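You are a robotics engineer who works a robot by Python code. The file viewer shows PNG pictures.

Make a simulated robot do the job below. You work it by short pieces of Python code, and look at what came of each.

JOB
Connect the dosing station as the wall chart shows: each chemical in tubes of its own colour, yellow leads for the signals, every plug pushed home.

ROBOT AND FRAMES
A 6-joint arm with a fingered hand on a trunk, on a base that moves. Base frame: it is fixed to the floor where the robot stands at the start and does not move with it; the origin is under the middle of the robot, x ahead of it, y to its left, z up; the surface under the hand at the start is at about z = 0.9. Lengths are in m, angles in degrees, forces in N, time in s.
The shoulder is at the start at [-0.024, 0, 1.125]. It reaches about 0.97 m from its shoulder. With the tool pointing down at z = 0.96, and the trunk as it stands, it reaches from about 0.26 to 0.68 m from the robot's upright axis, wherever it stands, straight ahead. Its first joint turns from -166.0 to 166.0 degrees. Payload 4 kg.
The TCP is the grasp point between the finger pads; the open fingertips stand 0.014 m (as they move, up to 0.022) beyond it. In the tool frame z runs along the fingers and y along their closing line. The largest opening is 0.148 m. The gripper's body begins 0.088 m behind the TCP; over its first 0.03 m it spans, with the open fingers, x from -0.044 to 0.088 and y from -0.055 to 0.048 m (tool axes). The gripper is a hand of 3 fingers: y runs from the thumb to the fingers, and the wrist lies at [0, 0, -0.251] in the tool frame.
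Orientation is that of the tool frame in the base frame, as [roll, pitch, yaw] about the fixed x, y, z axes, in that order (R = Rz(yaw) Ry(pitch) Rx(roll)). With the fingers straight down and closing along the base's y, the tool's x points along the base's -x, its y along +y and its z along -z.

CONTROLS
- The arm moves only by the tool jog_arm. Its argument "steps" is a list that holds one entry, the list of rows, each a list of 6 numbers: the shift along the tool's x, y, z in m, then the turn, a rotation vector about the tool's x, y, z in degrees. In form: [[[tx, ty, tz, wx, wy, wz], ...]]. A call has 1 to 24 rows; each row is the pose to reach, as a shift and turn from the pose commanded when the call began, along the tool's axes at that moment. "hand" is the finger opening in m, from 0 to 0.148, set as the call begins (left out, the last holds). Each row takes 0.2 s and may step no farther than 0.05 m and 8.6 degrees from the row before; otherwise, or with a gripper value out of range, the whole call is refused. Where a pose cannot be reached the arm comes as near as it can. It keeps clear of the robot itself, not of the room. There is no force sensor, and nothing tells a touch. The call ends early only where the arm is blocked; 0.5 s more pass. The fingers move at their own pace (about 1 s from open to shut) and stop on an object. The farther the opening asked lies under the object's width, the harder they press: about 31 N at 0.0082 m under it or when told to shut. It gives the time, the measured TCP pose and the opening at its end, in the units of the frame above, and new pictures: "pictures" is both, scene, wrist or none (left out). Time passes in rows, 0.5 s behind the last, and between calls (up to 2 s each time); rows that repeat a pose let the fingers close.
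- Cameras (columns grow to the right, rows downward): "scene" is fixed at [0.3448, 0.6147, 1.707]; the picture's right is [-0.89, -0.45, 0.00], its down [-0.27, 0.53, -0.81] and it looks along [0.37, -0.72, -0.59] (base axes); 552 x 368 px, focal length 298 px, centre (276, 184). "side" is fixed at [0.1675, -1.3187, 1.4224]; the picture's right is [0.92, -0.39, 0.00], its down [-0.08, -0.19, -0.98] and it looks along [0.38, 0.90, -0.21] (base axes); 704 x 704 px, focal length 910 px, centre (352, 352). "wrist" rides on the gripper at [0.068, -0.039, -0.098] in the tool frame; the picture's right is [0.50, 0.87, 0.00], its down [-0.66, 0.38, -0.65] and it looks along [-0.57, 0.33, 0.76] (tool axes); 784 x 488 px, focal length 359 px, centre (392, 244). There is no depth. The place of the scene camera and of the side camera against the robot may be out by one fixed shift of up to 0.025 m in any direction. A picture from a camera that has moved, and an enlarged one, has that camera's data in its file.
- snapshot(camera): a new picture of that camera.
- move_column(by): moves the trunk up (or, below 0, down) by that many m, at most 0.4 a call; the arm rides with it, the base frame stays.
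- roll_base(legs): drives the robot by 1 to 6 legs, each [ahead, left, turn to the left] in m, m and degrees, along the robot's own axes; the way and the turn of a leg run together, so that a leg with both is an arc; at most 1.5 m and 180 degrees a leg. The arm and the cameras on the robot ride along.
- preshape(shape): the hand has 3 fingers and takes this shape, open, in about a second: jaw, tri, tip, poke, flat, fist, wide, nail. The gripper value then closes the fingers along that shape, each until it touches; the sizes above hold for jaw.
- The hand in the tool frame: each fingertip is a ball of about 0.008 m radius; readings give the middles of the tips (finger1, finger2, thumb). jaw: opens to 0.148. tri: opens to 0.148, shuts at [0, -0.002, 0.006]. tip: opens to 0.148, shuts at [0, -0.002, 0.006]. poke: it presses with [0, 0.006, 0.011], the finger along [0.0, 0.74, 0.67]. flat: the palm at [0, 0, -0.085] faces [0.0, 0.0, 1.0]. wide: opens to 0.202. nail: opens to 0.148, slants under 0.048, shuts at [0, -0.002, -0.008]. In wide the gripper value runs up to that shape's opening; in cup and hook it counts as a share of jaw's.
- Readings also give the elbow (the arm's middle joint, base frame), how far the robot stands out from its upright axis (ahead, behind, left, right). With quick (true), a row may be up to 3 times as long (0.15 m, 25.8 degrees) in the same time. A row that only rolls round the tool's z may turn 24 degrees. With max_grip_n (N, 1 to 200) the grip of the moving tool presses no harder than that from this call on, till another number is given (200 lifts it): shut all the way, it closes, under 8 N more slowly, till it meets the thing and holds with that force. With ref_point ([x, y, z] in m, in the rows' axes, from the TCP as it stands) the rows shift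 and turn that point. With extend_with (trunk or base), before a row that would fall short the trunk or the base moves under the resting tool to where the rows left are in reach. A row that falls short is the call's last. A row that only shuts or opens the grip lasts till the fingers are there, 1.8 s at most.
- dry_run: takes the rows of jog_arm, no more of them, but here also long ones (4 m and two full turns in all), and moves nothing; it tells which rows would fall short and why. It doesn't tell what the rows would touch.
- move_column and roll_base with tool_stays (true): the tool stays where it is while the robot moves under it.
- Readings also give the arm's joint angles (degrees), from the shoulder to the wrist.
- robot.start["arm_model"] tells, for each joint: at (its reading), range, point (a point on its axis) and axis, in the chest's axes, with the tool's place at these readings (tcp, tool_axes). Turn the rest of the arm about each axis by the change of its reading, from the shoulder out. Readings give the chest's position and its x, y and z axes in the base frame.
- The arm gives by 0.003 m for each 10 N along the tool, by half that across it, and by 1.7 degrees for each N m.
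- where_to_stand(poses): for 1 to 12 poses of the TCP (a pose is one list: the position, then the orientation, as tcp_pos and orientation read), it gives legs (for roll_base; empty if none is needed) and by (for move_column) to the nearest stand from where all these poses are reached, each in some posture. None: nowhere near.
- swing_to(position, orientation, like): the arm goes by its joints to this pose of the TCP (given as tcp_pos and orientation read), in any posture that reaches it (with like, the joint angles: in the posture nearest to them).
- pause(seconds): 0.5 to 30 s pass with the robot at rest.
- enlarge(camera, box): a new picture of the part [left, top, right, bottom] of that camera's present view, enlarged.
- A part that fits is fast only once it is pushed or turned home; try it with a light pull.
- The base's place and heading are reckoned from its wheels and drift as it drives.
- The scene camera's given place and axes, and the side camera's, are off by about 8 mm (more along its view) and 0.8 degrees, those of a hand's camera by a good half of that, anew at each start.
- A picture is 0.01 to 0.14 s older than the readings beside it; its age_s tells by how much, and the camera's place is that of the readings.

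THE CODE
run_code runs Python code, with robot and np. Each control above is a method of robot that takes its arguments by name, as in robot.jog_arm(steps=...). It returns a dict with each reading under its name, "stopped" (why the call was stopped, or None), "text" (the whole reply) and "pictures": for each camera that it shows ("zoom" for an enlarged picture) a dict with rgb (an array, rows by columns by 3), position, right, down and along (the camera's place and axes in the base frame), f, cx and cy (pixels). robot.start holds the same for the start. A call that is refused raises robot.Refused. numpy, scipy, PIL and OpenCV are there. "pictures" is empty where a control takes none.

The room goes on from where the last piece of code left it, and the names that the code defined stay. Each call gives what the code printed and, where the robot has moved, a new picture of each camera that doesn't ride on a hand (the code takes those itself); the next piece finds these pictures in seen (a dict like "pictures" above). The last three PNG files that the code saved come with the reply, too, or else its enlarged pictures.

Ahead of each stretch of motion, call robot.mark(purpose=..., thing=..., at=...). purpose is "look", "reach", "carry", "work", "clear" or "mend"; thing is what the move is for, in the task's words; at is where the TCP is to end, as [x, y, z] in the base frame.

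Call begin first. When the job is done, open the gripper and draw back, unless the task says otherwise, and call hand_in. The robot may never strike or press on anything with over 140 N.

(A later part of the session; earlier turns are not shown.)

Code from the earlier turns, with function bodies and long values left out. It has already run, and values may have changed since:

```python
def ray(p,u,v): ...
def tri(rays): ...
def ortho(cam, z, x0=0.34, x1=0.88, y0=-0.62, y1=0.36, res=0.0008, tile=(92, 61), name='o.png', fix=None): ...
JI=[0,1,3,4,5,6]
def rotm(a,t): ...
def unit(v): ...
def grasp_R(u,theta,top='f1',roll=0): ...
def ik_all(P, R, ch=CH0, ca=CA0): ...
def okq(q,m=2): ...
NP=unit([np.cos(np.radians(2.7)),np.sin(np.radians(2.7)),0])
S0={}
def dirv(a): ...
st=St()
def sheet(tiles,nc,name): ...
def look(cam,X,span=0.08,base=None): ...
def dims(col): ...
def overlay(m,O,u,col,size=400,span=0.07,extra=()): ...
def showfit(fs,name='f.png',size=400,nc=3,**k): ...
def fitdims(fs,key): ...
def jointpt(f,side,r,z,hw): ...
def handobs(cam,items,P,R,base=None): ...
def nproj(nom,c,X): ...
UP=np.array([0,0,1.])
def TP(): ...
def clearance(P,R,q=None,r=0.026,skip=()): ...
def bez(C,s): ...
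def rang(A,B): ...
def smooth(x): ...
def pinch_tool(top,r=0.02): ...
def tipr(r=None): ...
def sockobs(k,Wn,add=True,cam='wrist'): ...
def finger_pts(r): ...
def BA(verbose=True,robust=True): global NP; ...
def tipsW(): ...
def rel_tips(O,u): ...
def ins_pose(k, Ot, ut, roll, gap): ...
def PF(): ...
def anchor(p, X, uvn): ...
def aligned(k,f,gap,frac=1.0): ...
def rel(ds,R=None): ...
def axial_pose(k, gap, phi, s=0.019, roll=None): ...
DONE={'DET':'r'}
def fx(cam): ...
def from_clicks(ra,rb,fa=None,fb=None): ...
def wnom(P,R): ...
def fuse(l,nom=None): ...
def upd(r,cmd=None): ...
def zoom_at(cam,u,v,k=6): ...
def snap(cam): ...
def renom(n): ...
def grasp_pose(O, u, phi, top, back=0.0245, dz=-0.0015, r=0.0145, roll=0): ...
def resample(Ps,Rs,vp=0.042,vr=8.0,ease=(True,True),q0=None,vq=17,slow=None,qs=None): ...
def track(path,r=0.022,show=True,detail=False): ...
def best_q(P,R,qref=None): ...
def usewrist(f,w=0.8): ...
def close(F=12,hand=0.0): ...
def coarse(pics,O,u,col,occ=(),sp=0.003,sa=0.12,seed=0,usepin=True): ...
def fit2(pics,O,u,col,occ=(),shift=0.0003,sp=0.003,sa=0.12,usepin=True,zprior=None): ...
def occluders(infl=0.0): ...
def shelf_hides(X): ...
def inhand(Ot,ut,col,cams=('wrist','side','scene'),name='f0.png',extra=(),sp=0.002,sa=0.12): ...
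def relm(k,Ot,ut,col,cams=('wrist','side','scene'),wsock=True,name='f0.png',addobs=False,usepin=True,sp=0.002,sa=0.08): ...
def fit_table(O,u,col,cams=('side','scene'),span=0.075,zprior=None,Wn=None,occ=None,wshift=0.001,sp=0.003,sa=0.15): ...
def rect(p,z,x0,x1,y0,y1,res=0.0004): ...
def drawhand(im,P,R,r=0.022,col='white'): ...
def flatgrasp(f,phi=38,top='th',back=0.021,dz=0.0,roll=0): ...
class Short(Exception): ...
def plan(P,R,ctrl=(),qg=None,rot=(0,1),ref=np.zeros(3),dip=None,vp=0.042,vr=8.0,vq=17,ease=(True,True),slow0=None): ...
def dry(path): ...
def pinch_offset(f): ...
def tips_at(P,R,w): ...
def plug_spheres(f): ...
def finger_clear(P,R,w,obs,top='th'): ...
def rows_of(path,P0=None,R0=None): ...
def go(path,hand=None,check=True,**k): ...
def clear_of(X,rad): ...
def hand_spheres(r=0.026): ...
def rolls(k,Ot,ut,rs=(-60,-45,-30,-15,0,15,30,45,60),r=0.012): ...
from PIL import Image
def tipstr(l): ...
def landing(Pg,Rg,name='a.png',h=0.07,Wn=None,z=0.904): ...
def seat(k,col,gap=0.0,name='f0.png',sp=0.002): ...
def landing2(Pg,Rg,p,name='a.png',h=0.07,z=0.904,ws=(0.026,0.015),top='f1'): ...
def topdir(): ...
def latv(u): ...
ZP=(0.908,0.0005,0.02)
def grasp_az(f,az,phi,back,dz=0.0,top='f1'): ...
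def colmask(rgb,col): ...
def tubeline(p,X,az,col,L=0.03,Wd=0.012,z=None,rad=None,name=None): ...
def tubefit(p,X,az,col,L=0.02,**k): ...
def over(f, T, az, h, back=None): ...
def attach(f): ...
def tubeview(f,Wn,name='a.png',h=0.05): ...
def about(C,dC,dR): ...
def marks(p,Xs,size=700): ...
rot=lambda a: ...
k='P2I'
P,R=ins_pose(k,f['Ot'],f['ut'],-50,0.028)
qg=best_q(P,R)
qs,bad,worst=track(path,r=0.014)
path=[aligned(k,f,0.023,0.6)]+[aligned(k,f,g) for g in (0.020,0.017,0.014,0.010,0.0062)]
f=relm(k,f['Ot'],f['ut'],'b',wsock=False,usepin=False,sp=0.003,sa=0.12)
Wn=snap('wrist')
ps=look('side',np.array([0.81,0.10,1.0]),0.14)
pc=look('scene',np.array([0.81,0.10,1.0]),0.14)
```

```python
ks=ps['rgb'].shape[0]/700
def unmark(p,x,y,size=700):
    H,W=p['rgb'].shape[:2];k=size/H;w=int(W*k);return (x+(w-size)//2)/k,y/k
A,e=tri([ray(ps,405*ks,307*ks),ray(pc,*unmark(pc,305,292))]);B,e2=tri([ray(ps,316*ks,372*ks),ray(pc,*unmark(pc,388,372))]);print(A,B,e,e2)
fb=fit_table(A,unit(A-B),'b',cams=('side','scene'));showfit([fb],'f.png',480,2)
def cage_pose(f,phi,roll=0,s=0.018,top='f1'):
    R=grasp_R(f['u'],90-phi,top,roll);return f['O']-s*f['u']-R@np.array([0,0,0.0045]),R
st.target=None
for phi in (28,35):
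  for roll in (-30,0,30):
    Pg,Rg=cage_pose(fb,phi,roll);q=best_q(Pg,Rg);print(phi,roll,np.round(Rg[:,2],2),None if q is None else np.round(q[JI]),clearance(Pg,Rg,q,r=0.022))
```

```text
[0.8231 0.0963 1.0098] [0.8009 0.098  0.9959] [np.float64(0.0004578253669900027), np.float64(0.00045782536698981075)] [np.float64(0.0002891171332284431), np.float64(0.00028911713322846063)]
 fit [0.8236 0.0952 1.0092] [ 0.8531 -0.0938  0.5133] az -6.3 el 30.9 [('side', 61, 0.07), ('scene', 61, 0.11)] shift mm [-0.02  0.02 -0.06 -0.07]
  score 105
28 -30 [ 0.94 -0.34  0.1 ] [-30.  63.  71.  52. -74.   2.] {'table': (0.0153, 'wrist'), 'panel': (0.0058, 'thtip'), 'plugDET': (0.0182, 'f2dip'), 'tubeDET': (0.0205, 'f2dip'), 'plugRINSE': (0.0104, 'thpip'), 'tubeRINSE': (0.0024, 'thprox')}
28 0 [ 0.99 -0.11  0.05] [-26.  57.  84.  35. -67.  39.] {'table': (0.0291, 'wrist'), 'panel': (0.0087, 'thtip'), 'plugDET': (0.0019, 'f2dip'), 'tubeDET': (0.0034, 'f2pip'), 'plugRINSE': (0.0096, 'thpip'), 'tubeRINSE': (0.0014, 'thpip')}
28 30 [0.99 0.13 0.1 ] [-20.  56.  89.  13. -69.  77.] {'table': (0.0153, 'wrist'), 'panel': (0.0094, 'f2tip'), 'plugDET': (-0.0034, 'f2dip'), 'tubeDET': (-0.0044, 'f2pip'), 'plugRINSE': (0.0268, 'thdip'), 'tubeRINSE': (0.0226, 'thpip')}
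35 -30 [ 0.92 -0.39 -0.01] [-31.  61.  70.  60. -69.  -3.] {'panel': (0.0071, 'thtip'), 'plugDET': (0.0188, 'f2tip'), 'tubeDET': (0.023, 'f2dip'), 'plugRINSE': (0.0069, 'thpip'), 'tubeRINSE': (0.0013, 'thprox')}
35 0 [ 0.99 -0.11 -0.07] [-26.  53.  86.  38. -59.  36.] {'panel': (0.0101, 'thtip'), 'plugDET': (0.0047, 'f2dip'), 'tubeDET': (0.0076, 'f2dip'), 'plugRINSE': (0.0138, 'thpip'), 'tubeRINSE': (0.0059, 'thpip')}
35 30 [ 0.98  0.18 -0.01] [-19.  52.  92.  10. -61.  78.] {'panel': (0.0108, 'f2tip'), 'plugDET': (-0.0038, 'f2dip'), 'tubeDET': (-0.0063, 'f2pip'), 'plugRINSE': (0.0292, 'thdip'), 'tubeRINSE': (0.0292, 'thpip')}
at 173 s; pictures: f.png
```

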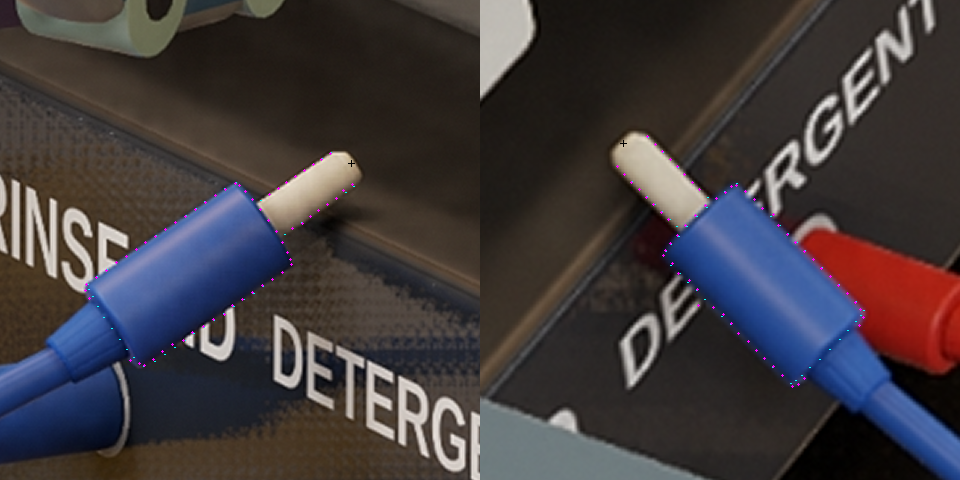

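```python
Pg,Rg=cage_pose(fb,34,-10,0.0175)
nup=unit(UP-fb['u']*fb['u'][2]);Pp=Pg+0.036*nup+0.004*fb['u']
qg=best_q(Pp,Rg);path=plan(Pp,Rg,ctrl=[st.P-0.035*NP,Pp+0.015*UP-0.012*NP],qg=qg,rot=(0.05,1));qs,bad,worst=track(path,r=0.022,detail=True)
print(clearance(Pg,Rg,best_q(Pg,Rg),r=0.022))
```

```text
[0.8018 0.0475 1.0861] [-5. 35. 81. 85. 27. 20.] [ 0.68  0.52 -0.52]
   [0.7965 0.0493 1.0847] [-7. 33. 83. 81. 21. 21.] [ 0.7   0.45 -0.56]
   [0.7907 0.0533 1.0814] [-10.  31.  86.  78.  12.  21.] [ 0.73  0.35 -0.59]
   [0.7863 0.0589 1.0769] [-13.  31.  88.  77.   3.  18.] [ 0.77  0.25 -0.59]
   [0.7833 0.0654 1.0716] [-16.  31.  89.  77.  -5.  15.] [ 0.8   0.16 -0.58]
   [0.7816 0.0725 1.0656] [-20.  32.  89.  77. -14.  12.] [ 0.82  0.07 -0.56]
   [0.7811 0.0796 1.0592] [-23.  34.  89.  72. -23.  14.] [ 0.85 -0.02 -0.52]
   [0.7815 0.0862 1.0528] [-25.  37.  89.  67. -32.  16.] [ 0.89 -0.09 -0.45]
   [0.7828 0.0918 1.0468] [-27.  40.  89.  61. -40.  18.] [ 0.92 -0.14 -0.36]
   [0.7847 0.0961 1.0413] [-28.  43.  88.  56. -48.  20.] [ 0.95 -0.18 -0.26]
   [0.7869 0.0985 1.037 ] [-29.  47.  87.  52. -56.  21.] [ 0.97 -0.2  -0.15]
   [0.7885 0.0993 1.0345] [-29.  49.  87.  49. -60.  22.] [ 0.98 -0.2  -0.08]
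   [0.7893 0.0994 1.0334] [-29.  50.  86.  47. -63.  22.] [ 0.98 -0.21 -0.05]
 rows 13 q end [-29.  50.  86.  47. -63.  22.] min|J6| 3 bad [] clear {'panel': (0.0031, 'f1tip', 0), 'headP2I': (0.0139, 'f1dip', 2)}
{'panel': (0.0082, 'thtip'), 'plugDET': (0.0096, 'f2dip'), 'tubeDET': (0.0122, 'f2dip'), 'plugRINSE': (0.0078, 'thpip'), 'tubeRINSE': (0.0005, 'thpip')}
at 173 s; pictures: none, as the robot has not moved
```

```python
robot.mark(purpose='mend',thing='blue tube plug for PUMP 2 IN',at=list(map(float,Pg)))
go(path,hand=0.028,max_grip_n=15)
fb=fit_table(fb['O'],fb['u'],'b',cams=('side','scene','wrist'),sp=0.002,sa=0.08);showfit([fb],'f.png',420,3);usewrist(fb)
```

```text
t 176.5 tcp [0.7902 0.1006 1.0335] err mm [0.8 1.2 0.1] deg 0.37 w 0.0261 q [-29.   50.2  85.8  47.6 -62.3  22.4]
 fit [0.8236 0.0953 1.0091] [ 0.8471 -0.0944  0.523 ] az -6.4 el 31.5 [('side', 60, 0.09), ('scene', 47, 0.07), ('wrist', 16, 0.03)] shift mm [-0.03  0.03 -0.07  0.02  0.43 -0.11]
  score 112
at 176 s; pictures: scene, side, f.png
```

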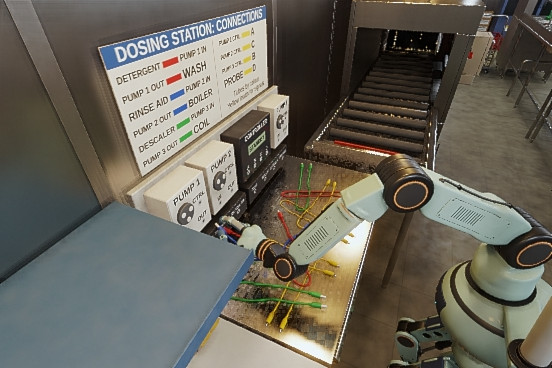

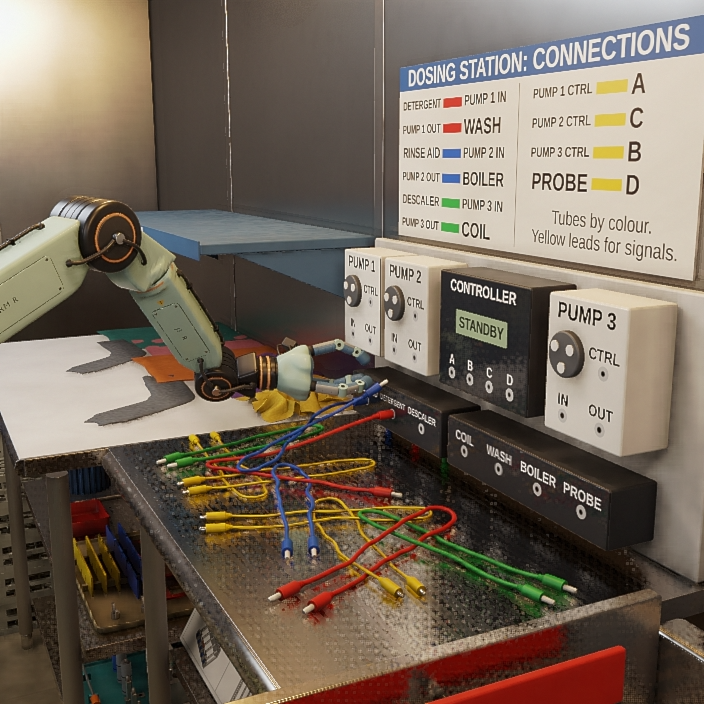

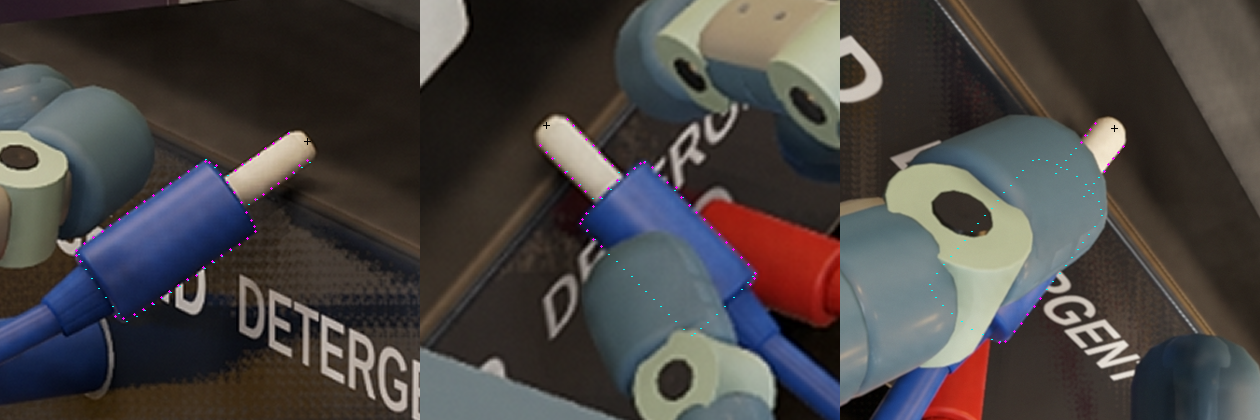

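```python
Pg,Rg=cage_pose(fb,34,-10,0.0175);Pg=Pg+0.0008*nup
robot.mark(purpose='reach',thing='blue tube plug for PUMP 2 IN',at=list(map(float,Pg)))
go(plan(Pg,Rg,vp=0.016))
print(rel_tips(fb['O'],fb['u']))
fb=fit_table(fb['O'],fb['u'],'b',cams=('side','scene','wrist'),sp=0.002,sa=0.08);print(rel_tips(fb['O'],fb['u']),pinch_offset(fb))
if fb['score']>40 and -24<pinch_offset(fb)[1]<-19:
    close(6,0.0115);print(tipstr(st.r))
    f=inhand(st.R.T@(fb['O']-st.P),st.R.T@fb['u'],'b');print(pinch_offset(f))
else: showfit([fb],'f.png',420,3)
```

```text
t 178.0 tcp [0.8044 0.0983 1.0003] err mm [ 0.4  0.4 -0.5] deg 0.26 w 0.0263 q [-28.   55.8  81.   45.8 -63.2  23.4]
[[-4.1, 3.9, 17.3], [-21.9, -19.4, -6.1], [-23.1, 17.9, -12.9]]
 fit [0.8224 0.0986 1.0083] [ 0.845  -0.087   0.5276] az -5.9 el 31.8 [('side', 50, 0.07), ('scene', 43, 0.1), ('wrist', 40, 0.15)] shift mm [-0.04  0.11 -0.12 -0.03  1.   -0.32]
  score 110
[[-2.1, 0.7, 17.2], [-20.2, -22.5, -6.1], [-21.2, 14.7, -13.0]] (np.float64(-9.696426690980125), np.float64(-20.72404915087798))
 closed t 179.1 w 0.017 [[0.012, 0.0076, 0.0059], [-0.0115, 0.007, 0.0048], [0.0003, -0.0171, 0.006]]
f1 r 14.2 t  0.6 z  5.9 | f2 r 13.5 t -0.3 z  4.8 | th r 17.1 t  0.3 z  6.0
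 fit [0.8221 0.0974 1.0077] [ 0.8399 -0.0085  0.5427] az -0.6 el 32.9 [('wrist', 24, 0.16), ('side', 38, 0.05), ('scene', 33, 0.21)] shift mm [ 0.1  -0.02  0.09  0.28  0.02  0.5 ]
 in hand [0.0078 0.0028 0.0173] [0.5468 0.2268 0.806 ] phi 36.3 tips [[-5.8, 1.1, 11.6], [-19.7, -12.5, -1.6], [-17.7, 13.0, -9.9]] score 95
(np.float64(-5.72884307268924), np.float64(-18.68405362828207))
at 179 s; pictures: scene, side, f0.png
```

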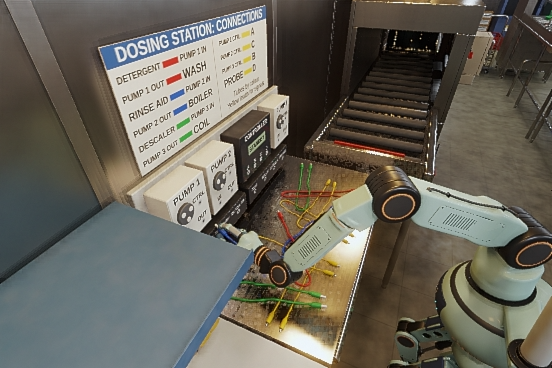

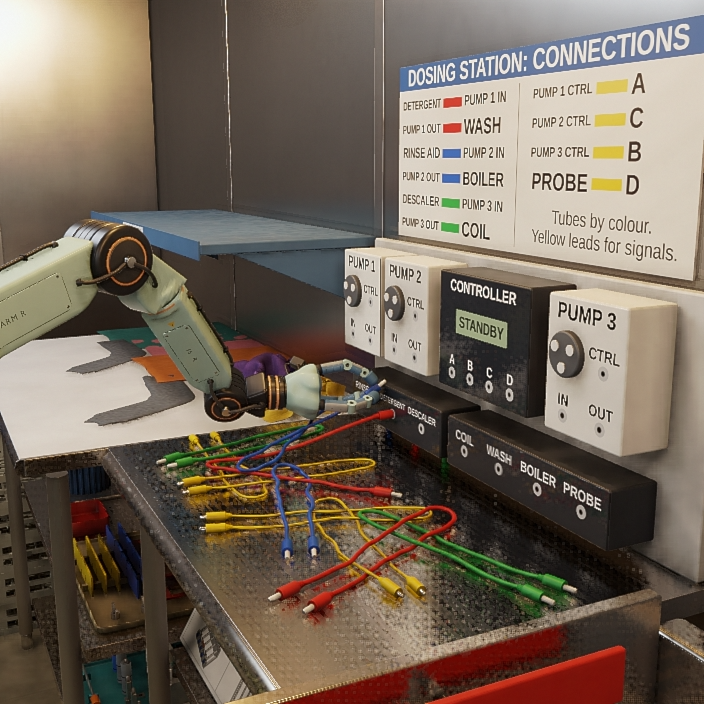

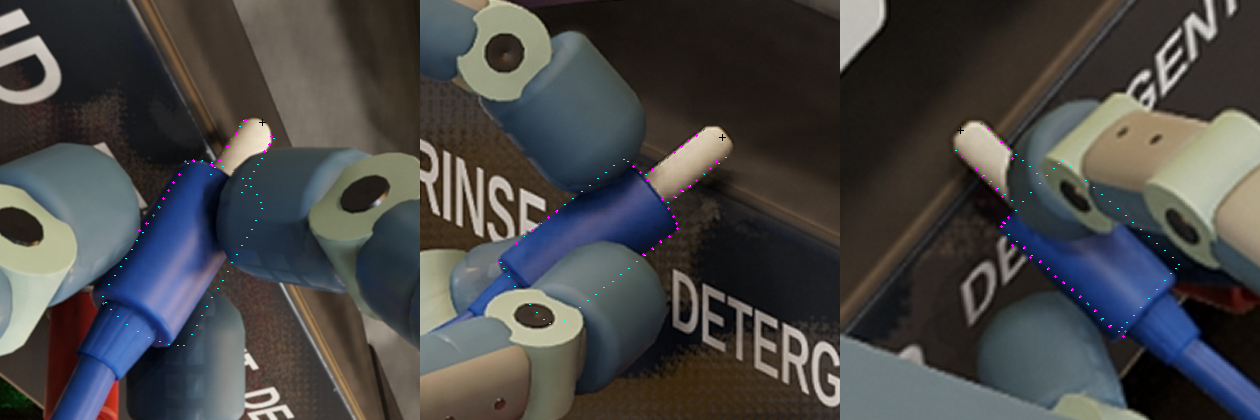

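```python
go([(st.P+d*nup,st.R) for d in (0.002,0.004,0.006)]);print(tipstr(st.r))
f=inhand(f['Ot'],f['ut'],'b');print(pinch_offset(f))
```

```text
t 180.1 tcp [0.8008 0.0983 1.006 ] err mm [-0.6 -0.4  0.4] deg 0.09 w 0.0163 q [-28.2  54.8  82.2  46.  -63.5  23.4]
f1 r 12.5 t  0.9 z  6.2 | f2 r 13.5 t -0.3 z  4.8 | th r 16.2 t  0.4 z  5.0
 fit [0.8189 0.0975 1.0102] [ 0.8988 -0.0674  0.4332] az -4.3 el 25.7 [('wrist', 21, 0.1), ('side', 36, 0.08), ('scene', 31, 0.08)] shift mm [ 0.01 -0.01  0.11  0.11  0.1  -0.03]
 in hand [0.0056 0.0007 0.0178] [0.436  0.1944 0.8787] phi 28.5 tips [[-6.9, -0.4, 12.2], [-17.6, -13.7, -1.5], [-16.8, 11.6, -7.7]] score 96
(np.float64(-4.573821193137301), np.float64(-17.212445977075333))
at 180 s; pictures: scene, side, f0.png
```

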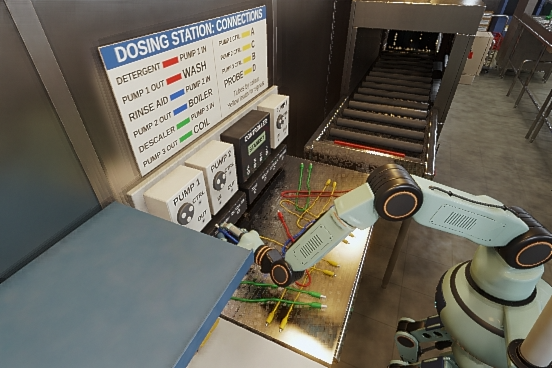

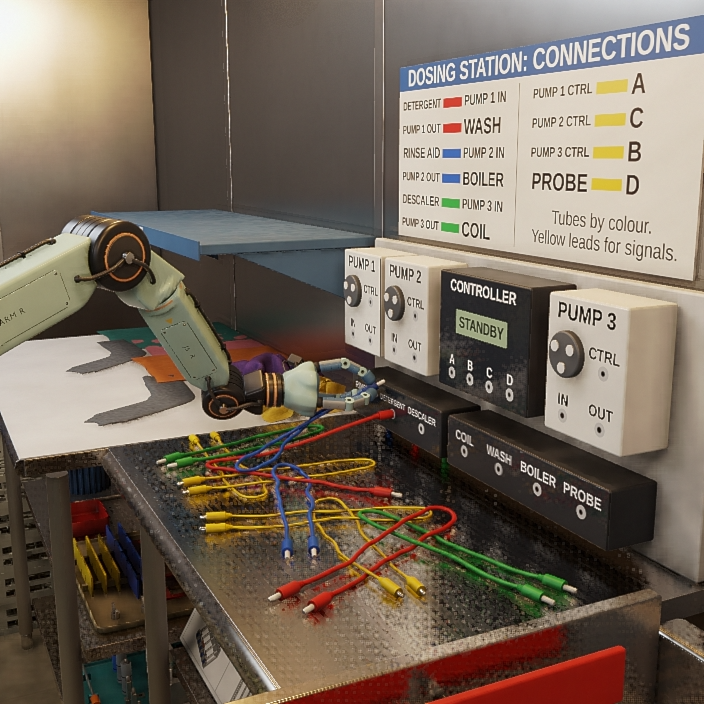

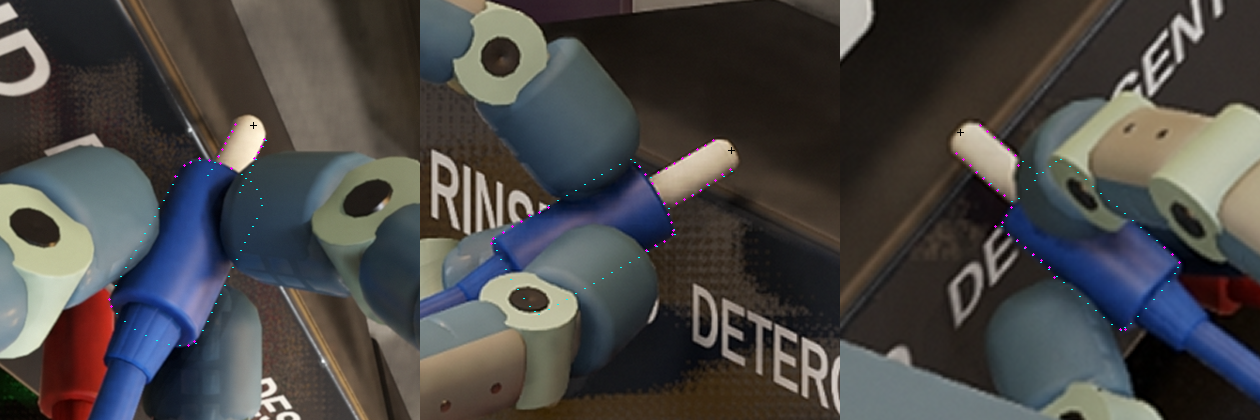

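```python
k='P2I';st.target=k
rolls(k,f['Ot'],f['ut'],rs=(-60,-50,-40,40,50,60))
P,R=ins_pose(k,f['Ot'],f['ut'],-52,0.027);qg=best_q(P,R)
robot.mark(purpose='carry',thing='blue tube plug to PUMP 2 IN',at=list(map(float,P)))
path=plan(P,R,ctrl=[st.P+0.02*UP-0.025*NP,P-0.015*NP],qg=qg);qs,bad,worst=track(path,r=0.014)
if not bad and all(v[0]>0 for kk,v in worst.items() if not kk.startswith('tube')):
    go(path);print(tipstr(st.r))
    f=relm(k,f['Ot'],f['ut'],'b',sp=0.003,sa=0.2);print(pinch_offset(f))
```

```text
now [-28.2  54.8  82.2  46.  -63.5  23.4]
-60 [ -7  38  91 -36 -36 153] {'panel': (-0.0023, 'f1tip'), 'headP2I': (0.0189, 'thdip')}
-50 [ -8  36  90 -34 -29 144] {'panel': (-0.0023, 'f1tip')}
-40 [-10  35  90 -29 -22 131] {'panel': (-0.0023, 'f1tip'), 'headP2I': (0.0143, 'f1dip')}
40 [-25  41  79  77 -41 -37] {'panel': (-0.0023, 'f1tip'), 'headP2I': (0.0076, 'f1dip')}
50 [-27  43  77  75 -47 -43] {'panel': (-0.0023, 'f1tip'), 'headP2I': (0.0131, 'f1dip')}
60 [-28  45  76  73 -52 -50] {'panel': (-0.0023, 'f1tip'), 'headP2I': (0.0189, 'f1dip')}
 rows 12 q end [ -8.  33.  97. -31. -33. 142.] min|J6| 33 bad [] clear {'panel': (0.0161, 'thtip', 0), 'plugDET': (0.0206, 'f2dip', 0), 'tubeDET': (0.0231, 'f2dip', 0), 'plugRINSE': (0.0183, 'thpip', 0), 'tubeRINSE': (0.0104, 'thpip', 0), 'headP2I': (0.0296, 'f1dip', 11)}
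 t 183.0 tcp [0.7878 0.0521 1.0807] err mm [-0.8 -0.2 -0.7] deg 0.17 w 0.0158 q [ -8.3  33.1  97.1 -31.  -33.5 141.7]
f1 r 12.3 t -0.4 z  5.0 | f2 r 13.5 t  0.9 z  5.2 | th r 16.2 t  0.4 z  5.0
 sock P2I off mm [0.14 0.43]
 fit [0.8065 0.0593 1.0804] [0.9931 0.1122 0.0347] az 6.4 el 2.0 [('wrist', 34, 0.05), ('side', 14, 0.06), ('scene', 29, 0.08)] shift mm [-0.02 -0.03 -0.03  0.04  0.02 -0.17]
 front face rel mm [-26.94   2.06  -0.04] pin tip [-10.98   3.05   0.52] yaw 3.6 pitch 2.0 phi 27.1 tips [[-9.4, -12.8, 5.2], [-19.3, -3.5, -13.4], [-16.7, 10.3, 7.9]] score 65
(np.float64(-4.180146219511722), np.float64(-18.00743368625206))
at 184 s; pictures: scene, side, f0.png
```

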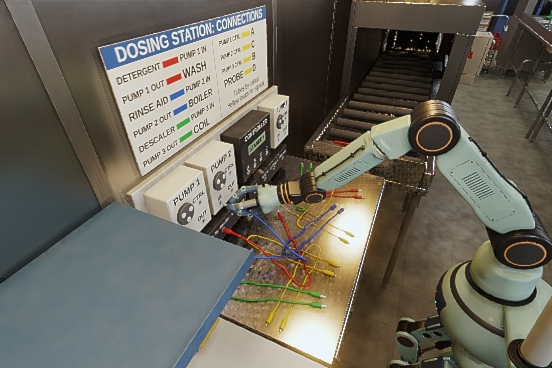

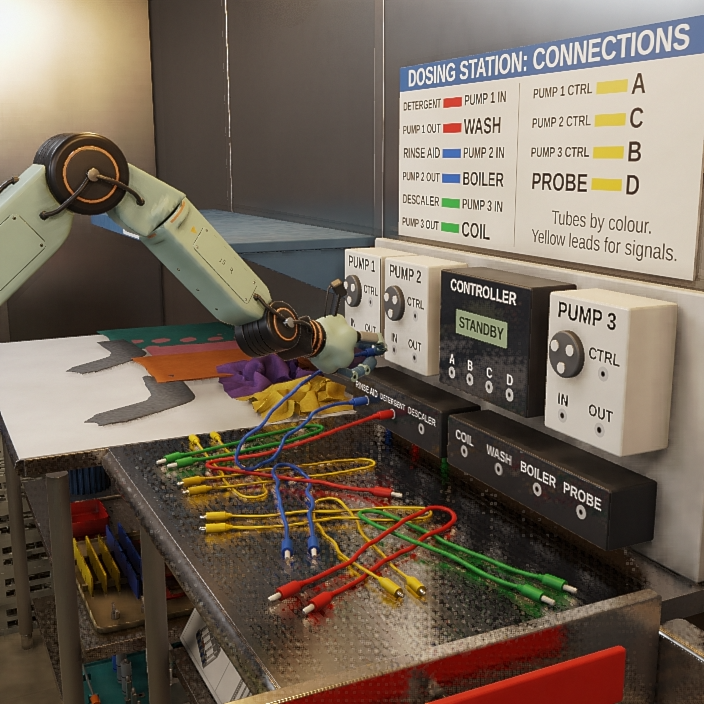

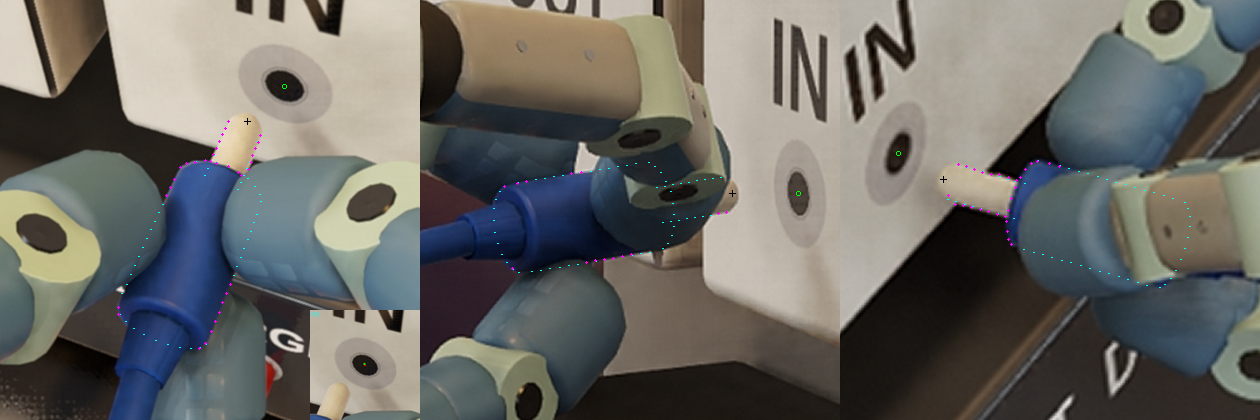

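```python
def enter(k,f,catch=None,cams=('wrist','side','scene')):
    col=f['col'];Lp=dims(col)['Lp'];catch=catch if catch is not None else 0.0055
    for it in range(3):
        P,R=aligned(k,f,Lp+0.0035)
        go(plan(P,R,vp=0.01,vr=6,ease=(False,False)))
        f=relm(k,f['Ot'],f['ut'],col,cams=cams,sp=0.002,sa=0.1);print(tipstr(st.r),pinch_offset(f))
        ang=np.degrees(np.arccos(f['u']@NP))
        if f['score']<18: return f
        if ang<5 and np.linalg.norm(f['tip'][1:])<2.5: break
    else: return f
    go([aligned(k,f,g) for g in (Lp+0.002,Lp-0.001,(Lp+catch)/2-0.0005,catch)])
    f=relm(k,f['Ot'],f['ut'],col,cams=cams,wsock=False,usepin=False,name='f1.png');print(tipstr(st.r));return f
robot.mark(purpose='work',thing='blue tube plug into PUMP 2 IN',at=list(map(float,S0[k]-0.02*NP)))
f=enter(k,f)
```

```text
t 184.6 tcp [0.7954 0.0521 1.0827] err mm [0.5 0.4 1.3] deg 0.29 w 0.0158 q [ -9.6  32.9  95.4 -26.  -28.6 140. ]
 sock P2I off mm [ 0.8 -0.3]
 fit [0.814  0.0589 1.0813] [0.9961 0.0871 0.0153] az 5.0 el 0.9 [('wrist', 34, 0.06), ('side', 15, 0.09), ('scene', 27, 0.08)] shift mm [ 0.07 -0.08 -0.04 -0.01  0.1   0.3 ]
 front face rel mm [-19.48   1.35   0.89] pin tip [-3.49  1.94  1.14] yaw 2.1 pitch 0.9 phi 26.5 tips [[-9.0, -13.2, 6.0], [-18.4, -3.6, -12.8], [-15.8, 9.9, 8.6]] score 52
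f1 r 12.4 t -0.8 z  5.2 | f2 r 13.4 t  0.7 z  6.0 | th r 16.2 t  0.4 z  5.0 (np.float64(-3.75649883223701), np.float64(-17.09568792166666))
 t 188.6 tcp [0.8086 0.0513 1.0815] err mm [-0.6 -0.8 -0.6] deg 0.13 w 0.0158 q [-10.2  34.2  92.4 -22.9 -25.5 138.8]
 fit [0.8263 0.0573 1.0804] [0.9979 0.0614 0.0214] az 3.5 el 1.2 [('wrist', 19, 0.06), ('side', 9, 0.01), ('scene', 7, 0.06)] shift mm [-0.65  0.42  0.03  0.01 -0.01 -0.06]
 front face rel mm [-7.27 -0.9   0.05] pin tip [ 8.72 -0.72  0.39] yaw 0.6 pitch 1.2 phi 27.1 tips [[-9.3, -12.8, 4.1], [-18.9, -3.8, -13.5], [-14.4, 10.2, 8.2]] score 41
f1 r 11.1 t  0.4 z  4.5 | f2 r 14.1 t  0.5 z  4.8 | th r 16.2 t  0.4 z  5.0
at 189 s; pictures: scene, side, f0.png, f1.png
```

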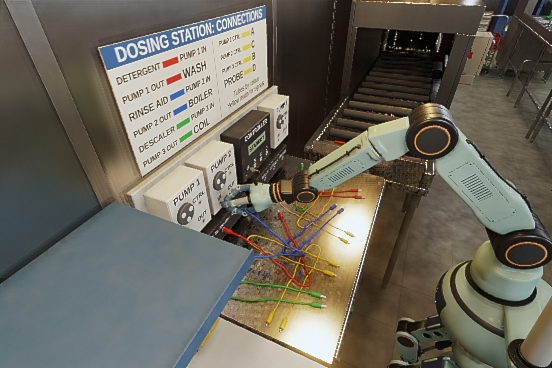

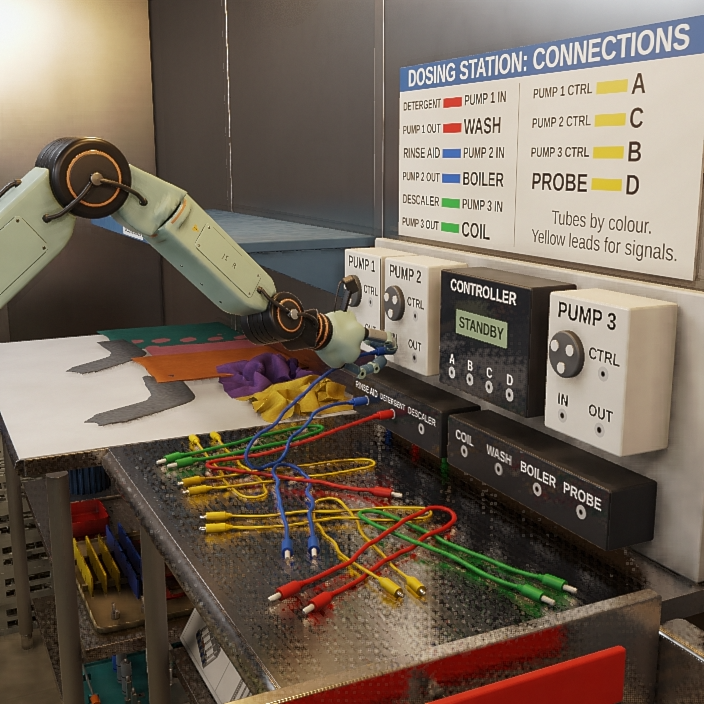

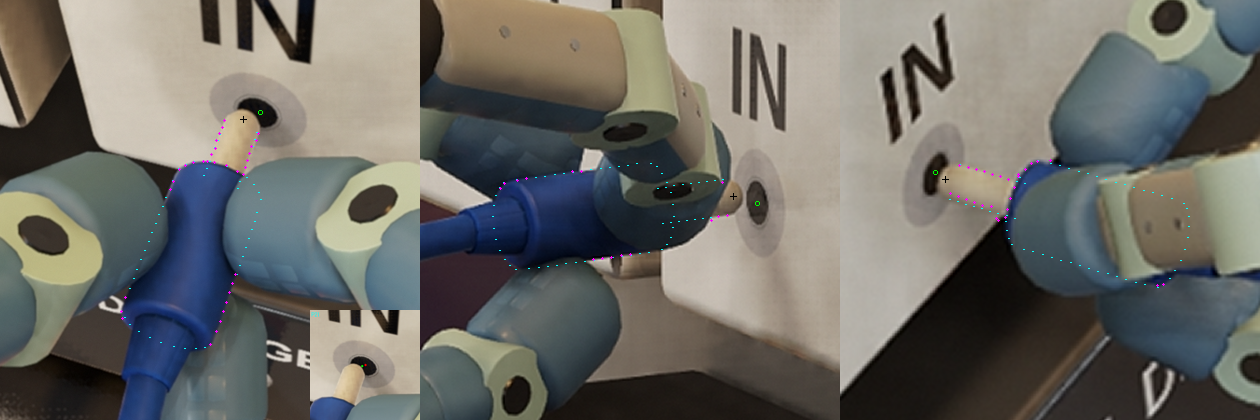

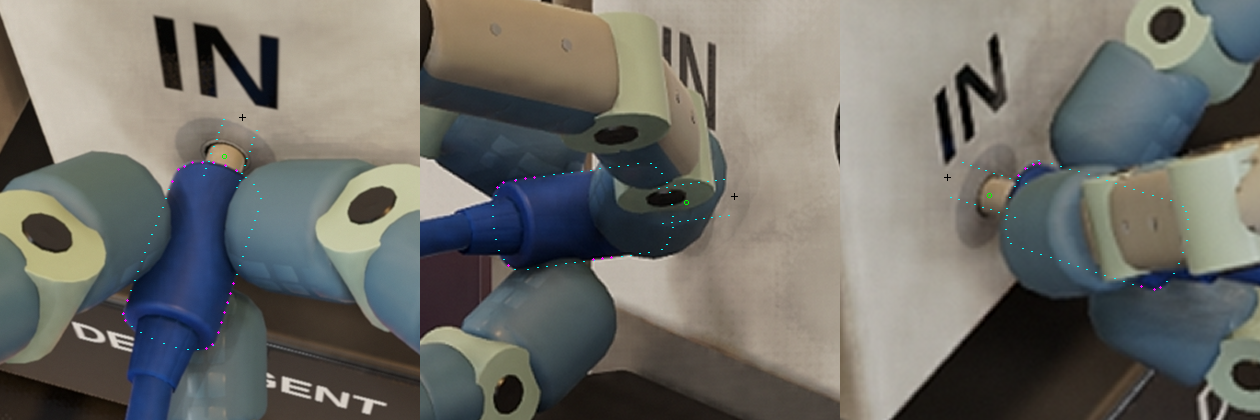

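```python
def press(k,f,extra=9.5,tilt=0):
    gap=-f['rel'][0];C=tipsW().mean(0);z=st.R[:,2];ax=unit(np.cross(z,NP))
    ds=[(0,0.4),(0,0.8),(0.5,1),(0.25*(gap+extra),1),(0.55*(gap+extra),1),(0.8*(gap+extra),1),(gap+extra,1)]
    go([about(C,1e-3*d*NP,rotm(ax,np.radians(tilt*a))) for d,a in ds],hand=0.0,max_grip_n=200,check=False);print(tipstr(st.r))
    return seat(k,f['col'],0.0015,sp=0.003)
f=press(k,f,tilt=4)
```

```text
t 190.3 tcp [0.8164 0.0519 1.0817] err mm [-8.8 -0.4  0.5] deg 0.38 w 0.0161 q [-11.3  36.2  91.3 -12.5 -28.4 129.3]
f1 r  9.6 t  0.6 z  4.4 | f2 r 12.5 t  0.8 z  4.2 | th r 15.3 t  1.1 z  5.4
 fit [0.8332 0.0575 1.0807] [ 0.9981  0.0579 -0.0197] az 3.3 el -1.1 [('wrist', 18, 0.03), ('side', 6, 0.04), ('scene', 0, None)] shift mm [-0.   -0.23 -0.    0.01  0.    0.  ]
 front face rel mm [-0.38 -1.1   0.29] pin tip [15.61 -0.98 -0.02] yaw 0.4 pitch -1.1 phi 21.2 tips [[-9.8, -11.7, 3.4], [-16.7, -3.4, -12.4], [-12.9, 9.4, 7.8]] score 34
at 190 s; pictures: scene, side, f0.png
```

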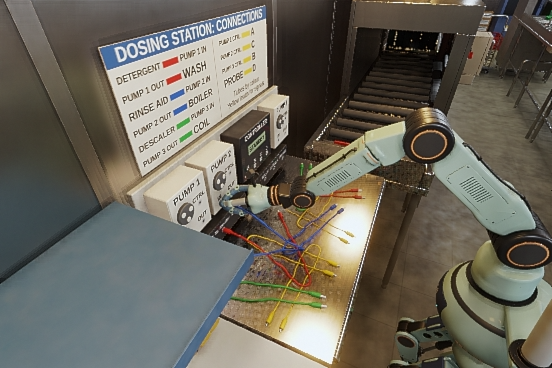

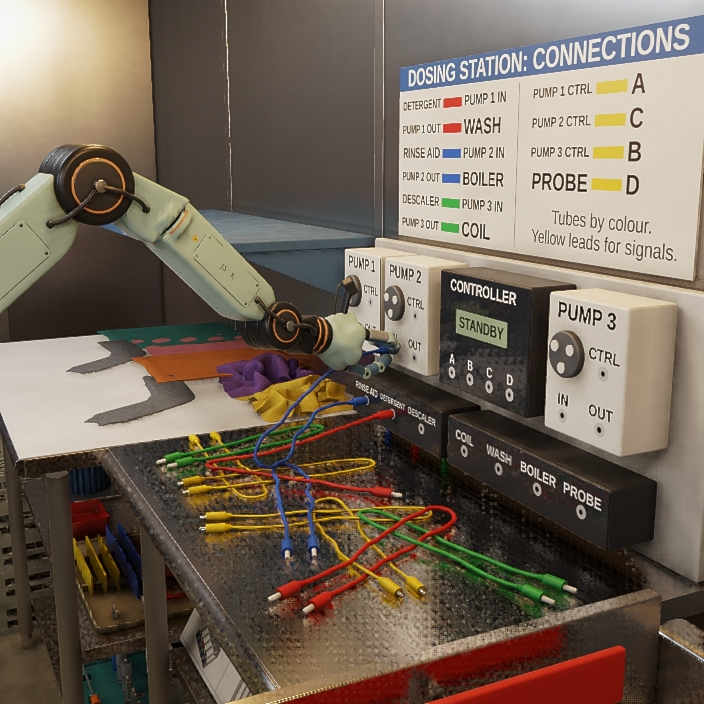

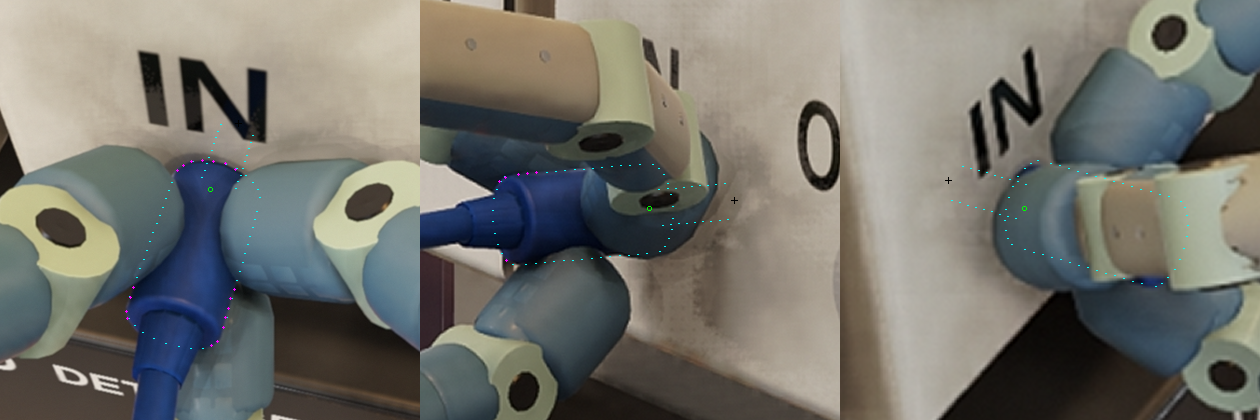

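```python
def tug(k,col,back=12.5):
    go(rel([(-6,0,0),(-9.5,0,0),(-back,0,0)]),max_grip_n=3);print(tipstr(st.r))
    return seat(k,col)
f=tug(k,'b')
DONE[k]='b'
o=ortho('scene',0.905,fix=fx('scene'),name='o.png')
```

```text
t 191.4 tcp [0.8141 0.052  1.0809] err mm [10.2  0.8 -0.9] deg 0.17 w 0.0146 q [-11.4  35.5  92.8 -11.9 -29.2 128.9]
f1 r 11.2 t  0.7 z  5.6 | f2 r 14.2 t -0.2 z  5.6 | th r 16.5 t -0.5 z  5.7
 fit [0.8336 0.058  1.0803] [0.9987 0.0475 0.0158] az 2.7 el 0.9 [('wrist', 18, 0.06), ('side', 11, 0.04), ('scene', 4, 0.1)] shift mm [-0.26 -0.22 -0.01  0.02  0.   -0.09]
 front face rel mm [ 0.06 -0.54 -0.1 ] pin tip [16.06 -0.58  0.15] yaw -0.2 pitch 0.9 phi 23.1 tips [[-10.6, -13.1, 3.6], [-18.9, -4.5, -14.4], [-15.8, 10.8, 7.1]] score 38
at 191 s; pictures: scene, side, f0.png, o.png
```

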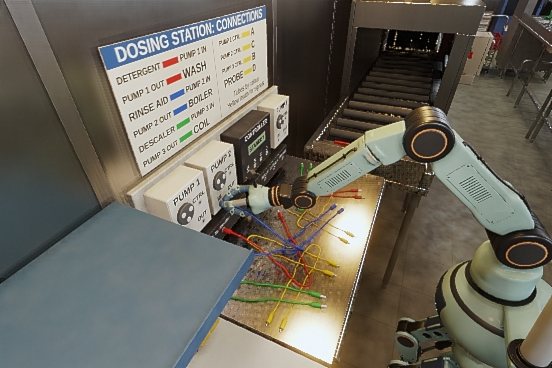

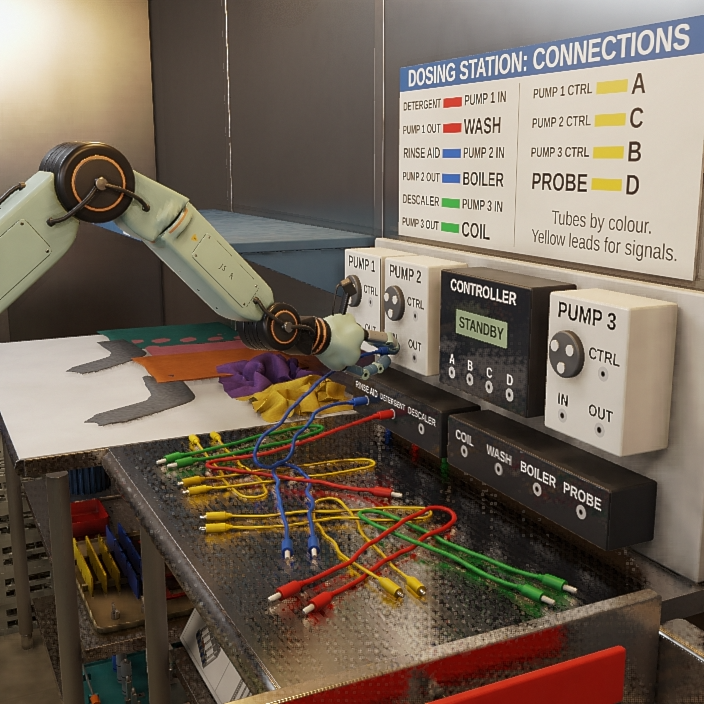

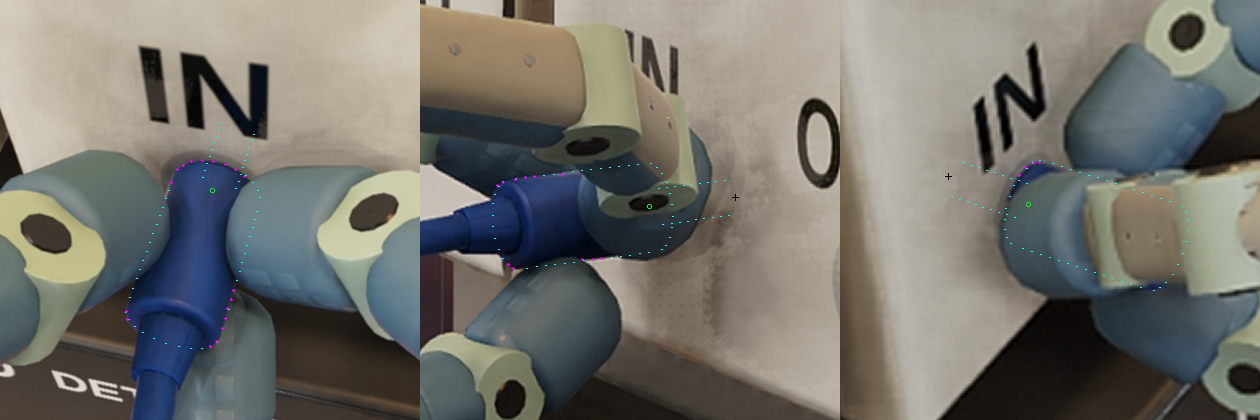

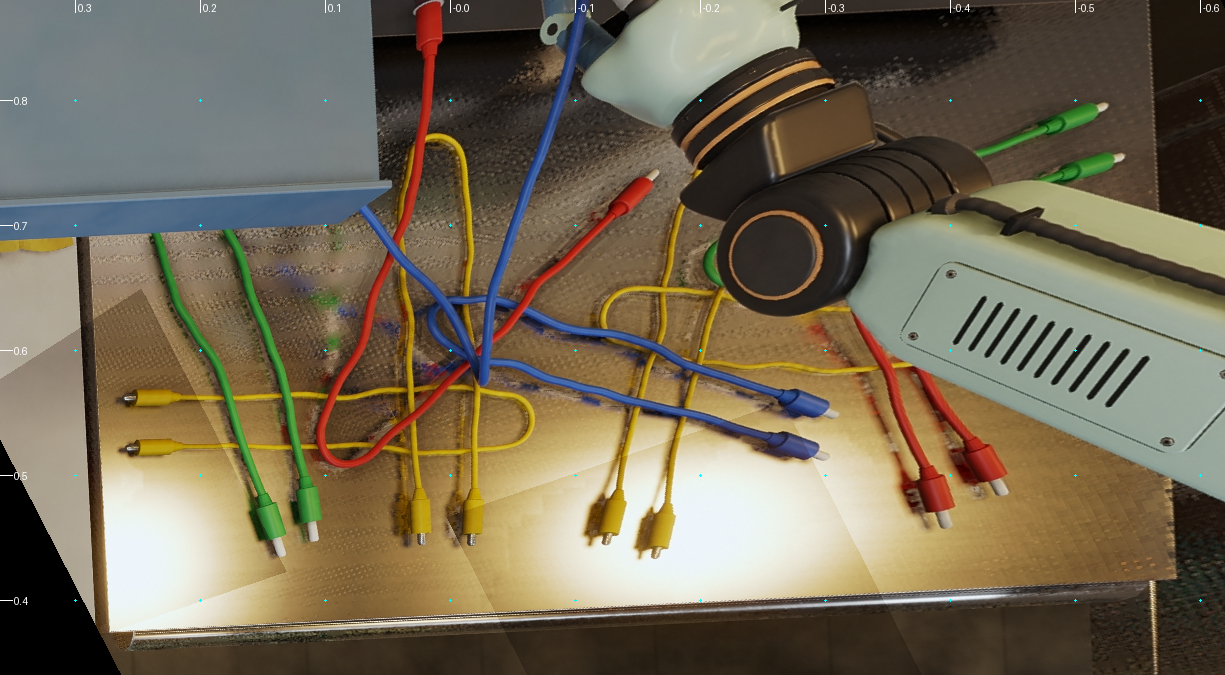

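```python
fr=fit_table(np.array([0.733,-0.155,0.908]),dirv(-45),'r',zprior=ZP,sp=0.005)
fB1=fit_table(np.array([0.553,-0.290,0.908]),dirv(-109),'b',zprior=ZP)
fB2=fit_table(np.array([0.517,-0.281,0.908]),dirv(-110),'b',zprior=ZP)
showfit([fr,fB1,fB2],'f.png',300,6)
def allq(P,R): return [np.round(q[JI]).astype(int).tolist() for q in ik_all(P,R,st.ch,st.ca) if okq(q,3)]
print('now',st.q[JI])
PL={'RLb':(0.733,-0.155,-45),'B1':(0.553,-0.29,-109),'RR1':(0.473,-0.388,-157),'RR2':(0.498,-0.43,-149),'GR1':(0.79,-0.51,-70),'GR2':(0.75,-0.525,-77),'GL1':(0.452,0.146,-170),'GL2':(0.465,0.113,-175),'Y1':(0.56,0.255,90),'Y2':(0.45,0.023,180),'Y3':(0.45,-0.125,170),'Y4':(0.63,-0.45,-90)}
for n,(x,y,az) in PL.items():
    for top in ('f1','f2'):
        P,R=flatgrasp(dict(O=np.array([x,y,0.908]),u=dirv(az),col='r'),45,top,back=0.02);print(n,top,allq(P,R))
```

```text
fit [ 0.7306 -0.1502  0.908 ] [ 0.6968 -0.717  -0.0211] az -45.8 el -1.2 [('side', 56, 0.05), ('scene', 53, 0.06)] shift mm [-0.02  0.02 -0.04 -0.06]
  score 100
 fit [ 0.5526 -0.2908  0.9078] [-0.33   -0.9423 -0.0561] az -109.3 el -3.2 [('side', 42, 0.08), ('scene', 55, 0.08)] shift mm [-0.04  0.01 -0.07 -0.1 ]
  score 61
 fit [ 0.519  -0.2831  0.9078] [-0.3309 -0.9435 -0.0169] az -109.3 el -1.0 [('side', 43, 0.05), ('scene', 52, 0.17)] shift mm [-0.03  0.   -0.05 -0.07]
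  score 60
now [-11.4  35.5  92.8 -11.9 -29.2 128.9]
RLb f1 [[-12, 43, 90, 103, -39, 0]]
RLb f2 [[-12, 43, 90, -77, 39, 60], [-12, 43, 90, 103, -39, -120]]
B1 f1 [[-2, 44, 88, -45, 69, -161], [-2, 44, 88, 135, -69, 19]]
B1 f2 [[-2, 44, 88, -45, 69, 79], [-2, 44, 88, 135, -69, -101]]
RR1 f1 [[17, 52, 70, -25, 88, -151], [17, 52, 70, 155, -88, 29]]
RR1 f2 [[17, 52, 70, -25, 88, 89], [17, 52, 70, 155, -88, -91]]
RR2 f1 [[18, 55, 64, -30, 87, -159], [18, 55, 64, 150, -87, 21]]
RR2 f2 [[18, 55, 64, -30, 87, 81], [18, 55, 64, 150, -87, -99]]
GR1 f1 [[16, 67, 38, -47, 49, 140], [16, 67, 38, 133, -49, -40]]
GR1 f2 [[16, 67, 38, -47, 49, 20], [16, 67, 38, 133, -49, -160]]
GR2 f1 [[17, 63, 46, -50, 50, 149], [17, 63, 46, 130, -50, -31]]
GR2 f2 [[17, 63, 46, -50, 50, 29], [17, 63, 46, 130, -50, -151]]
GL1 f1 [[-27, 60, 55, 10, 102, -103]]
GL1 f2 [[-27, 60, 55, 10, 102, 137]]
GL2 f1 [[-23, 58, 58, 11, 100, -103]]
GL2 f2 [[-23, 58, 58, 11, 100, 137]]
Y1 f1 [[-20, 42, 94, 68, 43, -65], [-20, 42, 94, -112, -43, 115]]
Y1 f2 [[-20, 42, 94, -112, -43, -5]]
Y2 f1 [[-14, 50, 75, 9, 92, -108]]
Y2 f2 [[-14, 50, 75, 9, 92, 132]]
Y3 f1 [[3, 47, 81, 5, 90, -115]]
Y3 f2 [[3, 47, 81, 5, 90, 125]]
Y4 f1 [[12, 47, 81, 121, -52, -1]]
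Y4 f2 [[12, 47, 81, -59, 52, 59], [12, 47, 81, 121, -52, -121]]
at 191 s; pictures: f.png
```

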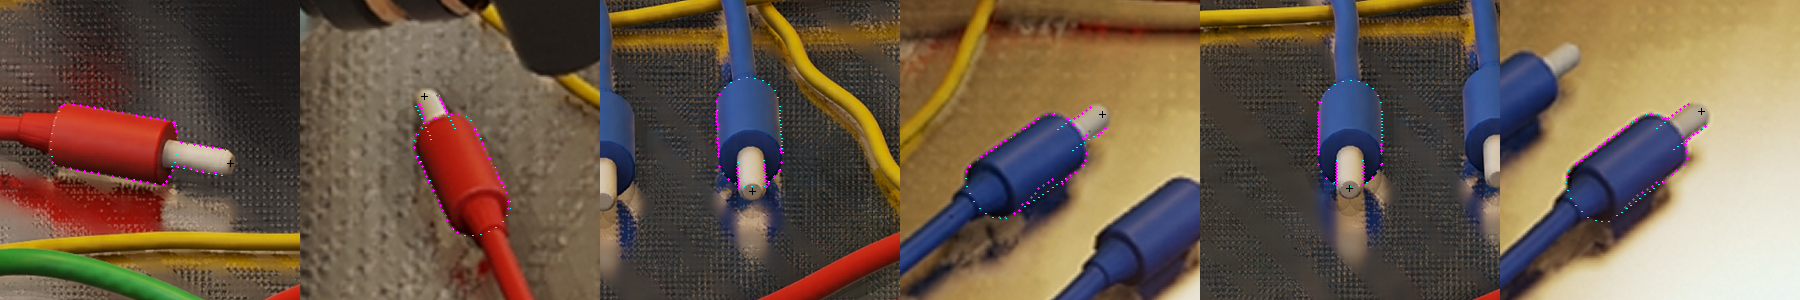

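```python
def leave(Pp,Rg,via=(),lift=0.05,back=0.02,qg=None,rot=(0.12,0.95),**k):
    qg=best_q(Pp,Rg) if qg is None else qg
    path=plan(Pp,Rg,ctrl=[st.P+lift*topdir()-back*NP]+list(via)+[Pp+0.05*UP],qg=qg,rot=rot,slow0=1.5,**k);qs,bad,worst=track(path);return path,bad,worst
Pg,Rg=flatgrasp(fr,45,'f1',back=0.0205);Pp=Pg+0.024*UP
st.target='P2I'
path,bad,worst=leave(Pp,Rg,lift=0.06,back=0.035)
robot.mark(purpose='clear',thing='blue tube plug in PUMP 2 IN, then on to the red tube plug',at=list(map(float,Pp)))
if not bad:
    go(path,hand=0.026,max_grip_n=15);st.target=None
    Wn=snap('wrist')
    fr=fit_table(fr['O'],fr['u'],'r',cams=('side','scene','wrist'),Wn=Wn,zprior=ZP,sp=0.002,sa=0.08);usewrist(fr)
    fs=fit_table(S0['P2I'],NP,'b',cams=('side','scene'),sp=0.001,sa=0.03,occ=[]);print(PF().T@(fs['O']-S0['P2I'])*1e3)
    showfit([fr,fs],'f.png',360,5)
```

```text
rows 13 q end [-12.  40.  91. 106. -40.  -3.] min|J6| 29 bad [] clear {'panel': (0.0009, 'f1tip', 0), 'headP2I': (0.0157, 'thtip', 1), 'table': (0.0187, 'f2tip', 12)}
 t 194.4 tcp [ 0.7165 -0.1374  0.9398] err mm [-1.2 -0.5 -0.5] deg 0.31 w 0.0259 q [-12.4  40.3  90.6 105.8 -40.4  -2.8]
 fit [ 0.7308 -0.1496  0.9078] [ 0.6963 -0.7175 -0.0197] az -45.9 el -1.1 [('side', 53, 0.06), ('scene', 0, None), ('wrist', 36, 0.05)] shift mm [-0.03 -0.01  0.    0.    0.26 -0.25]
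  score 83
 fit [0.8336 0.0584 1.0802] [0.9978 0.0649 0.0152] az 3.7 el 0.9 [('side', 44, 0.05), ('scene', 49, 0.12)] shift mm [-0.02  0.02 -0.05 -0.05]
  score 61
[ 0.0803 -0.1779 -0.1704]
at 194 s; pictures: scene, side, f.png
```

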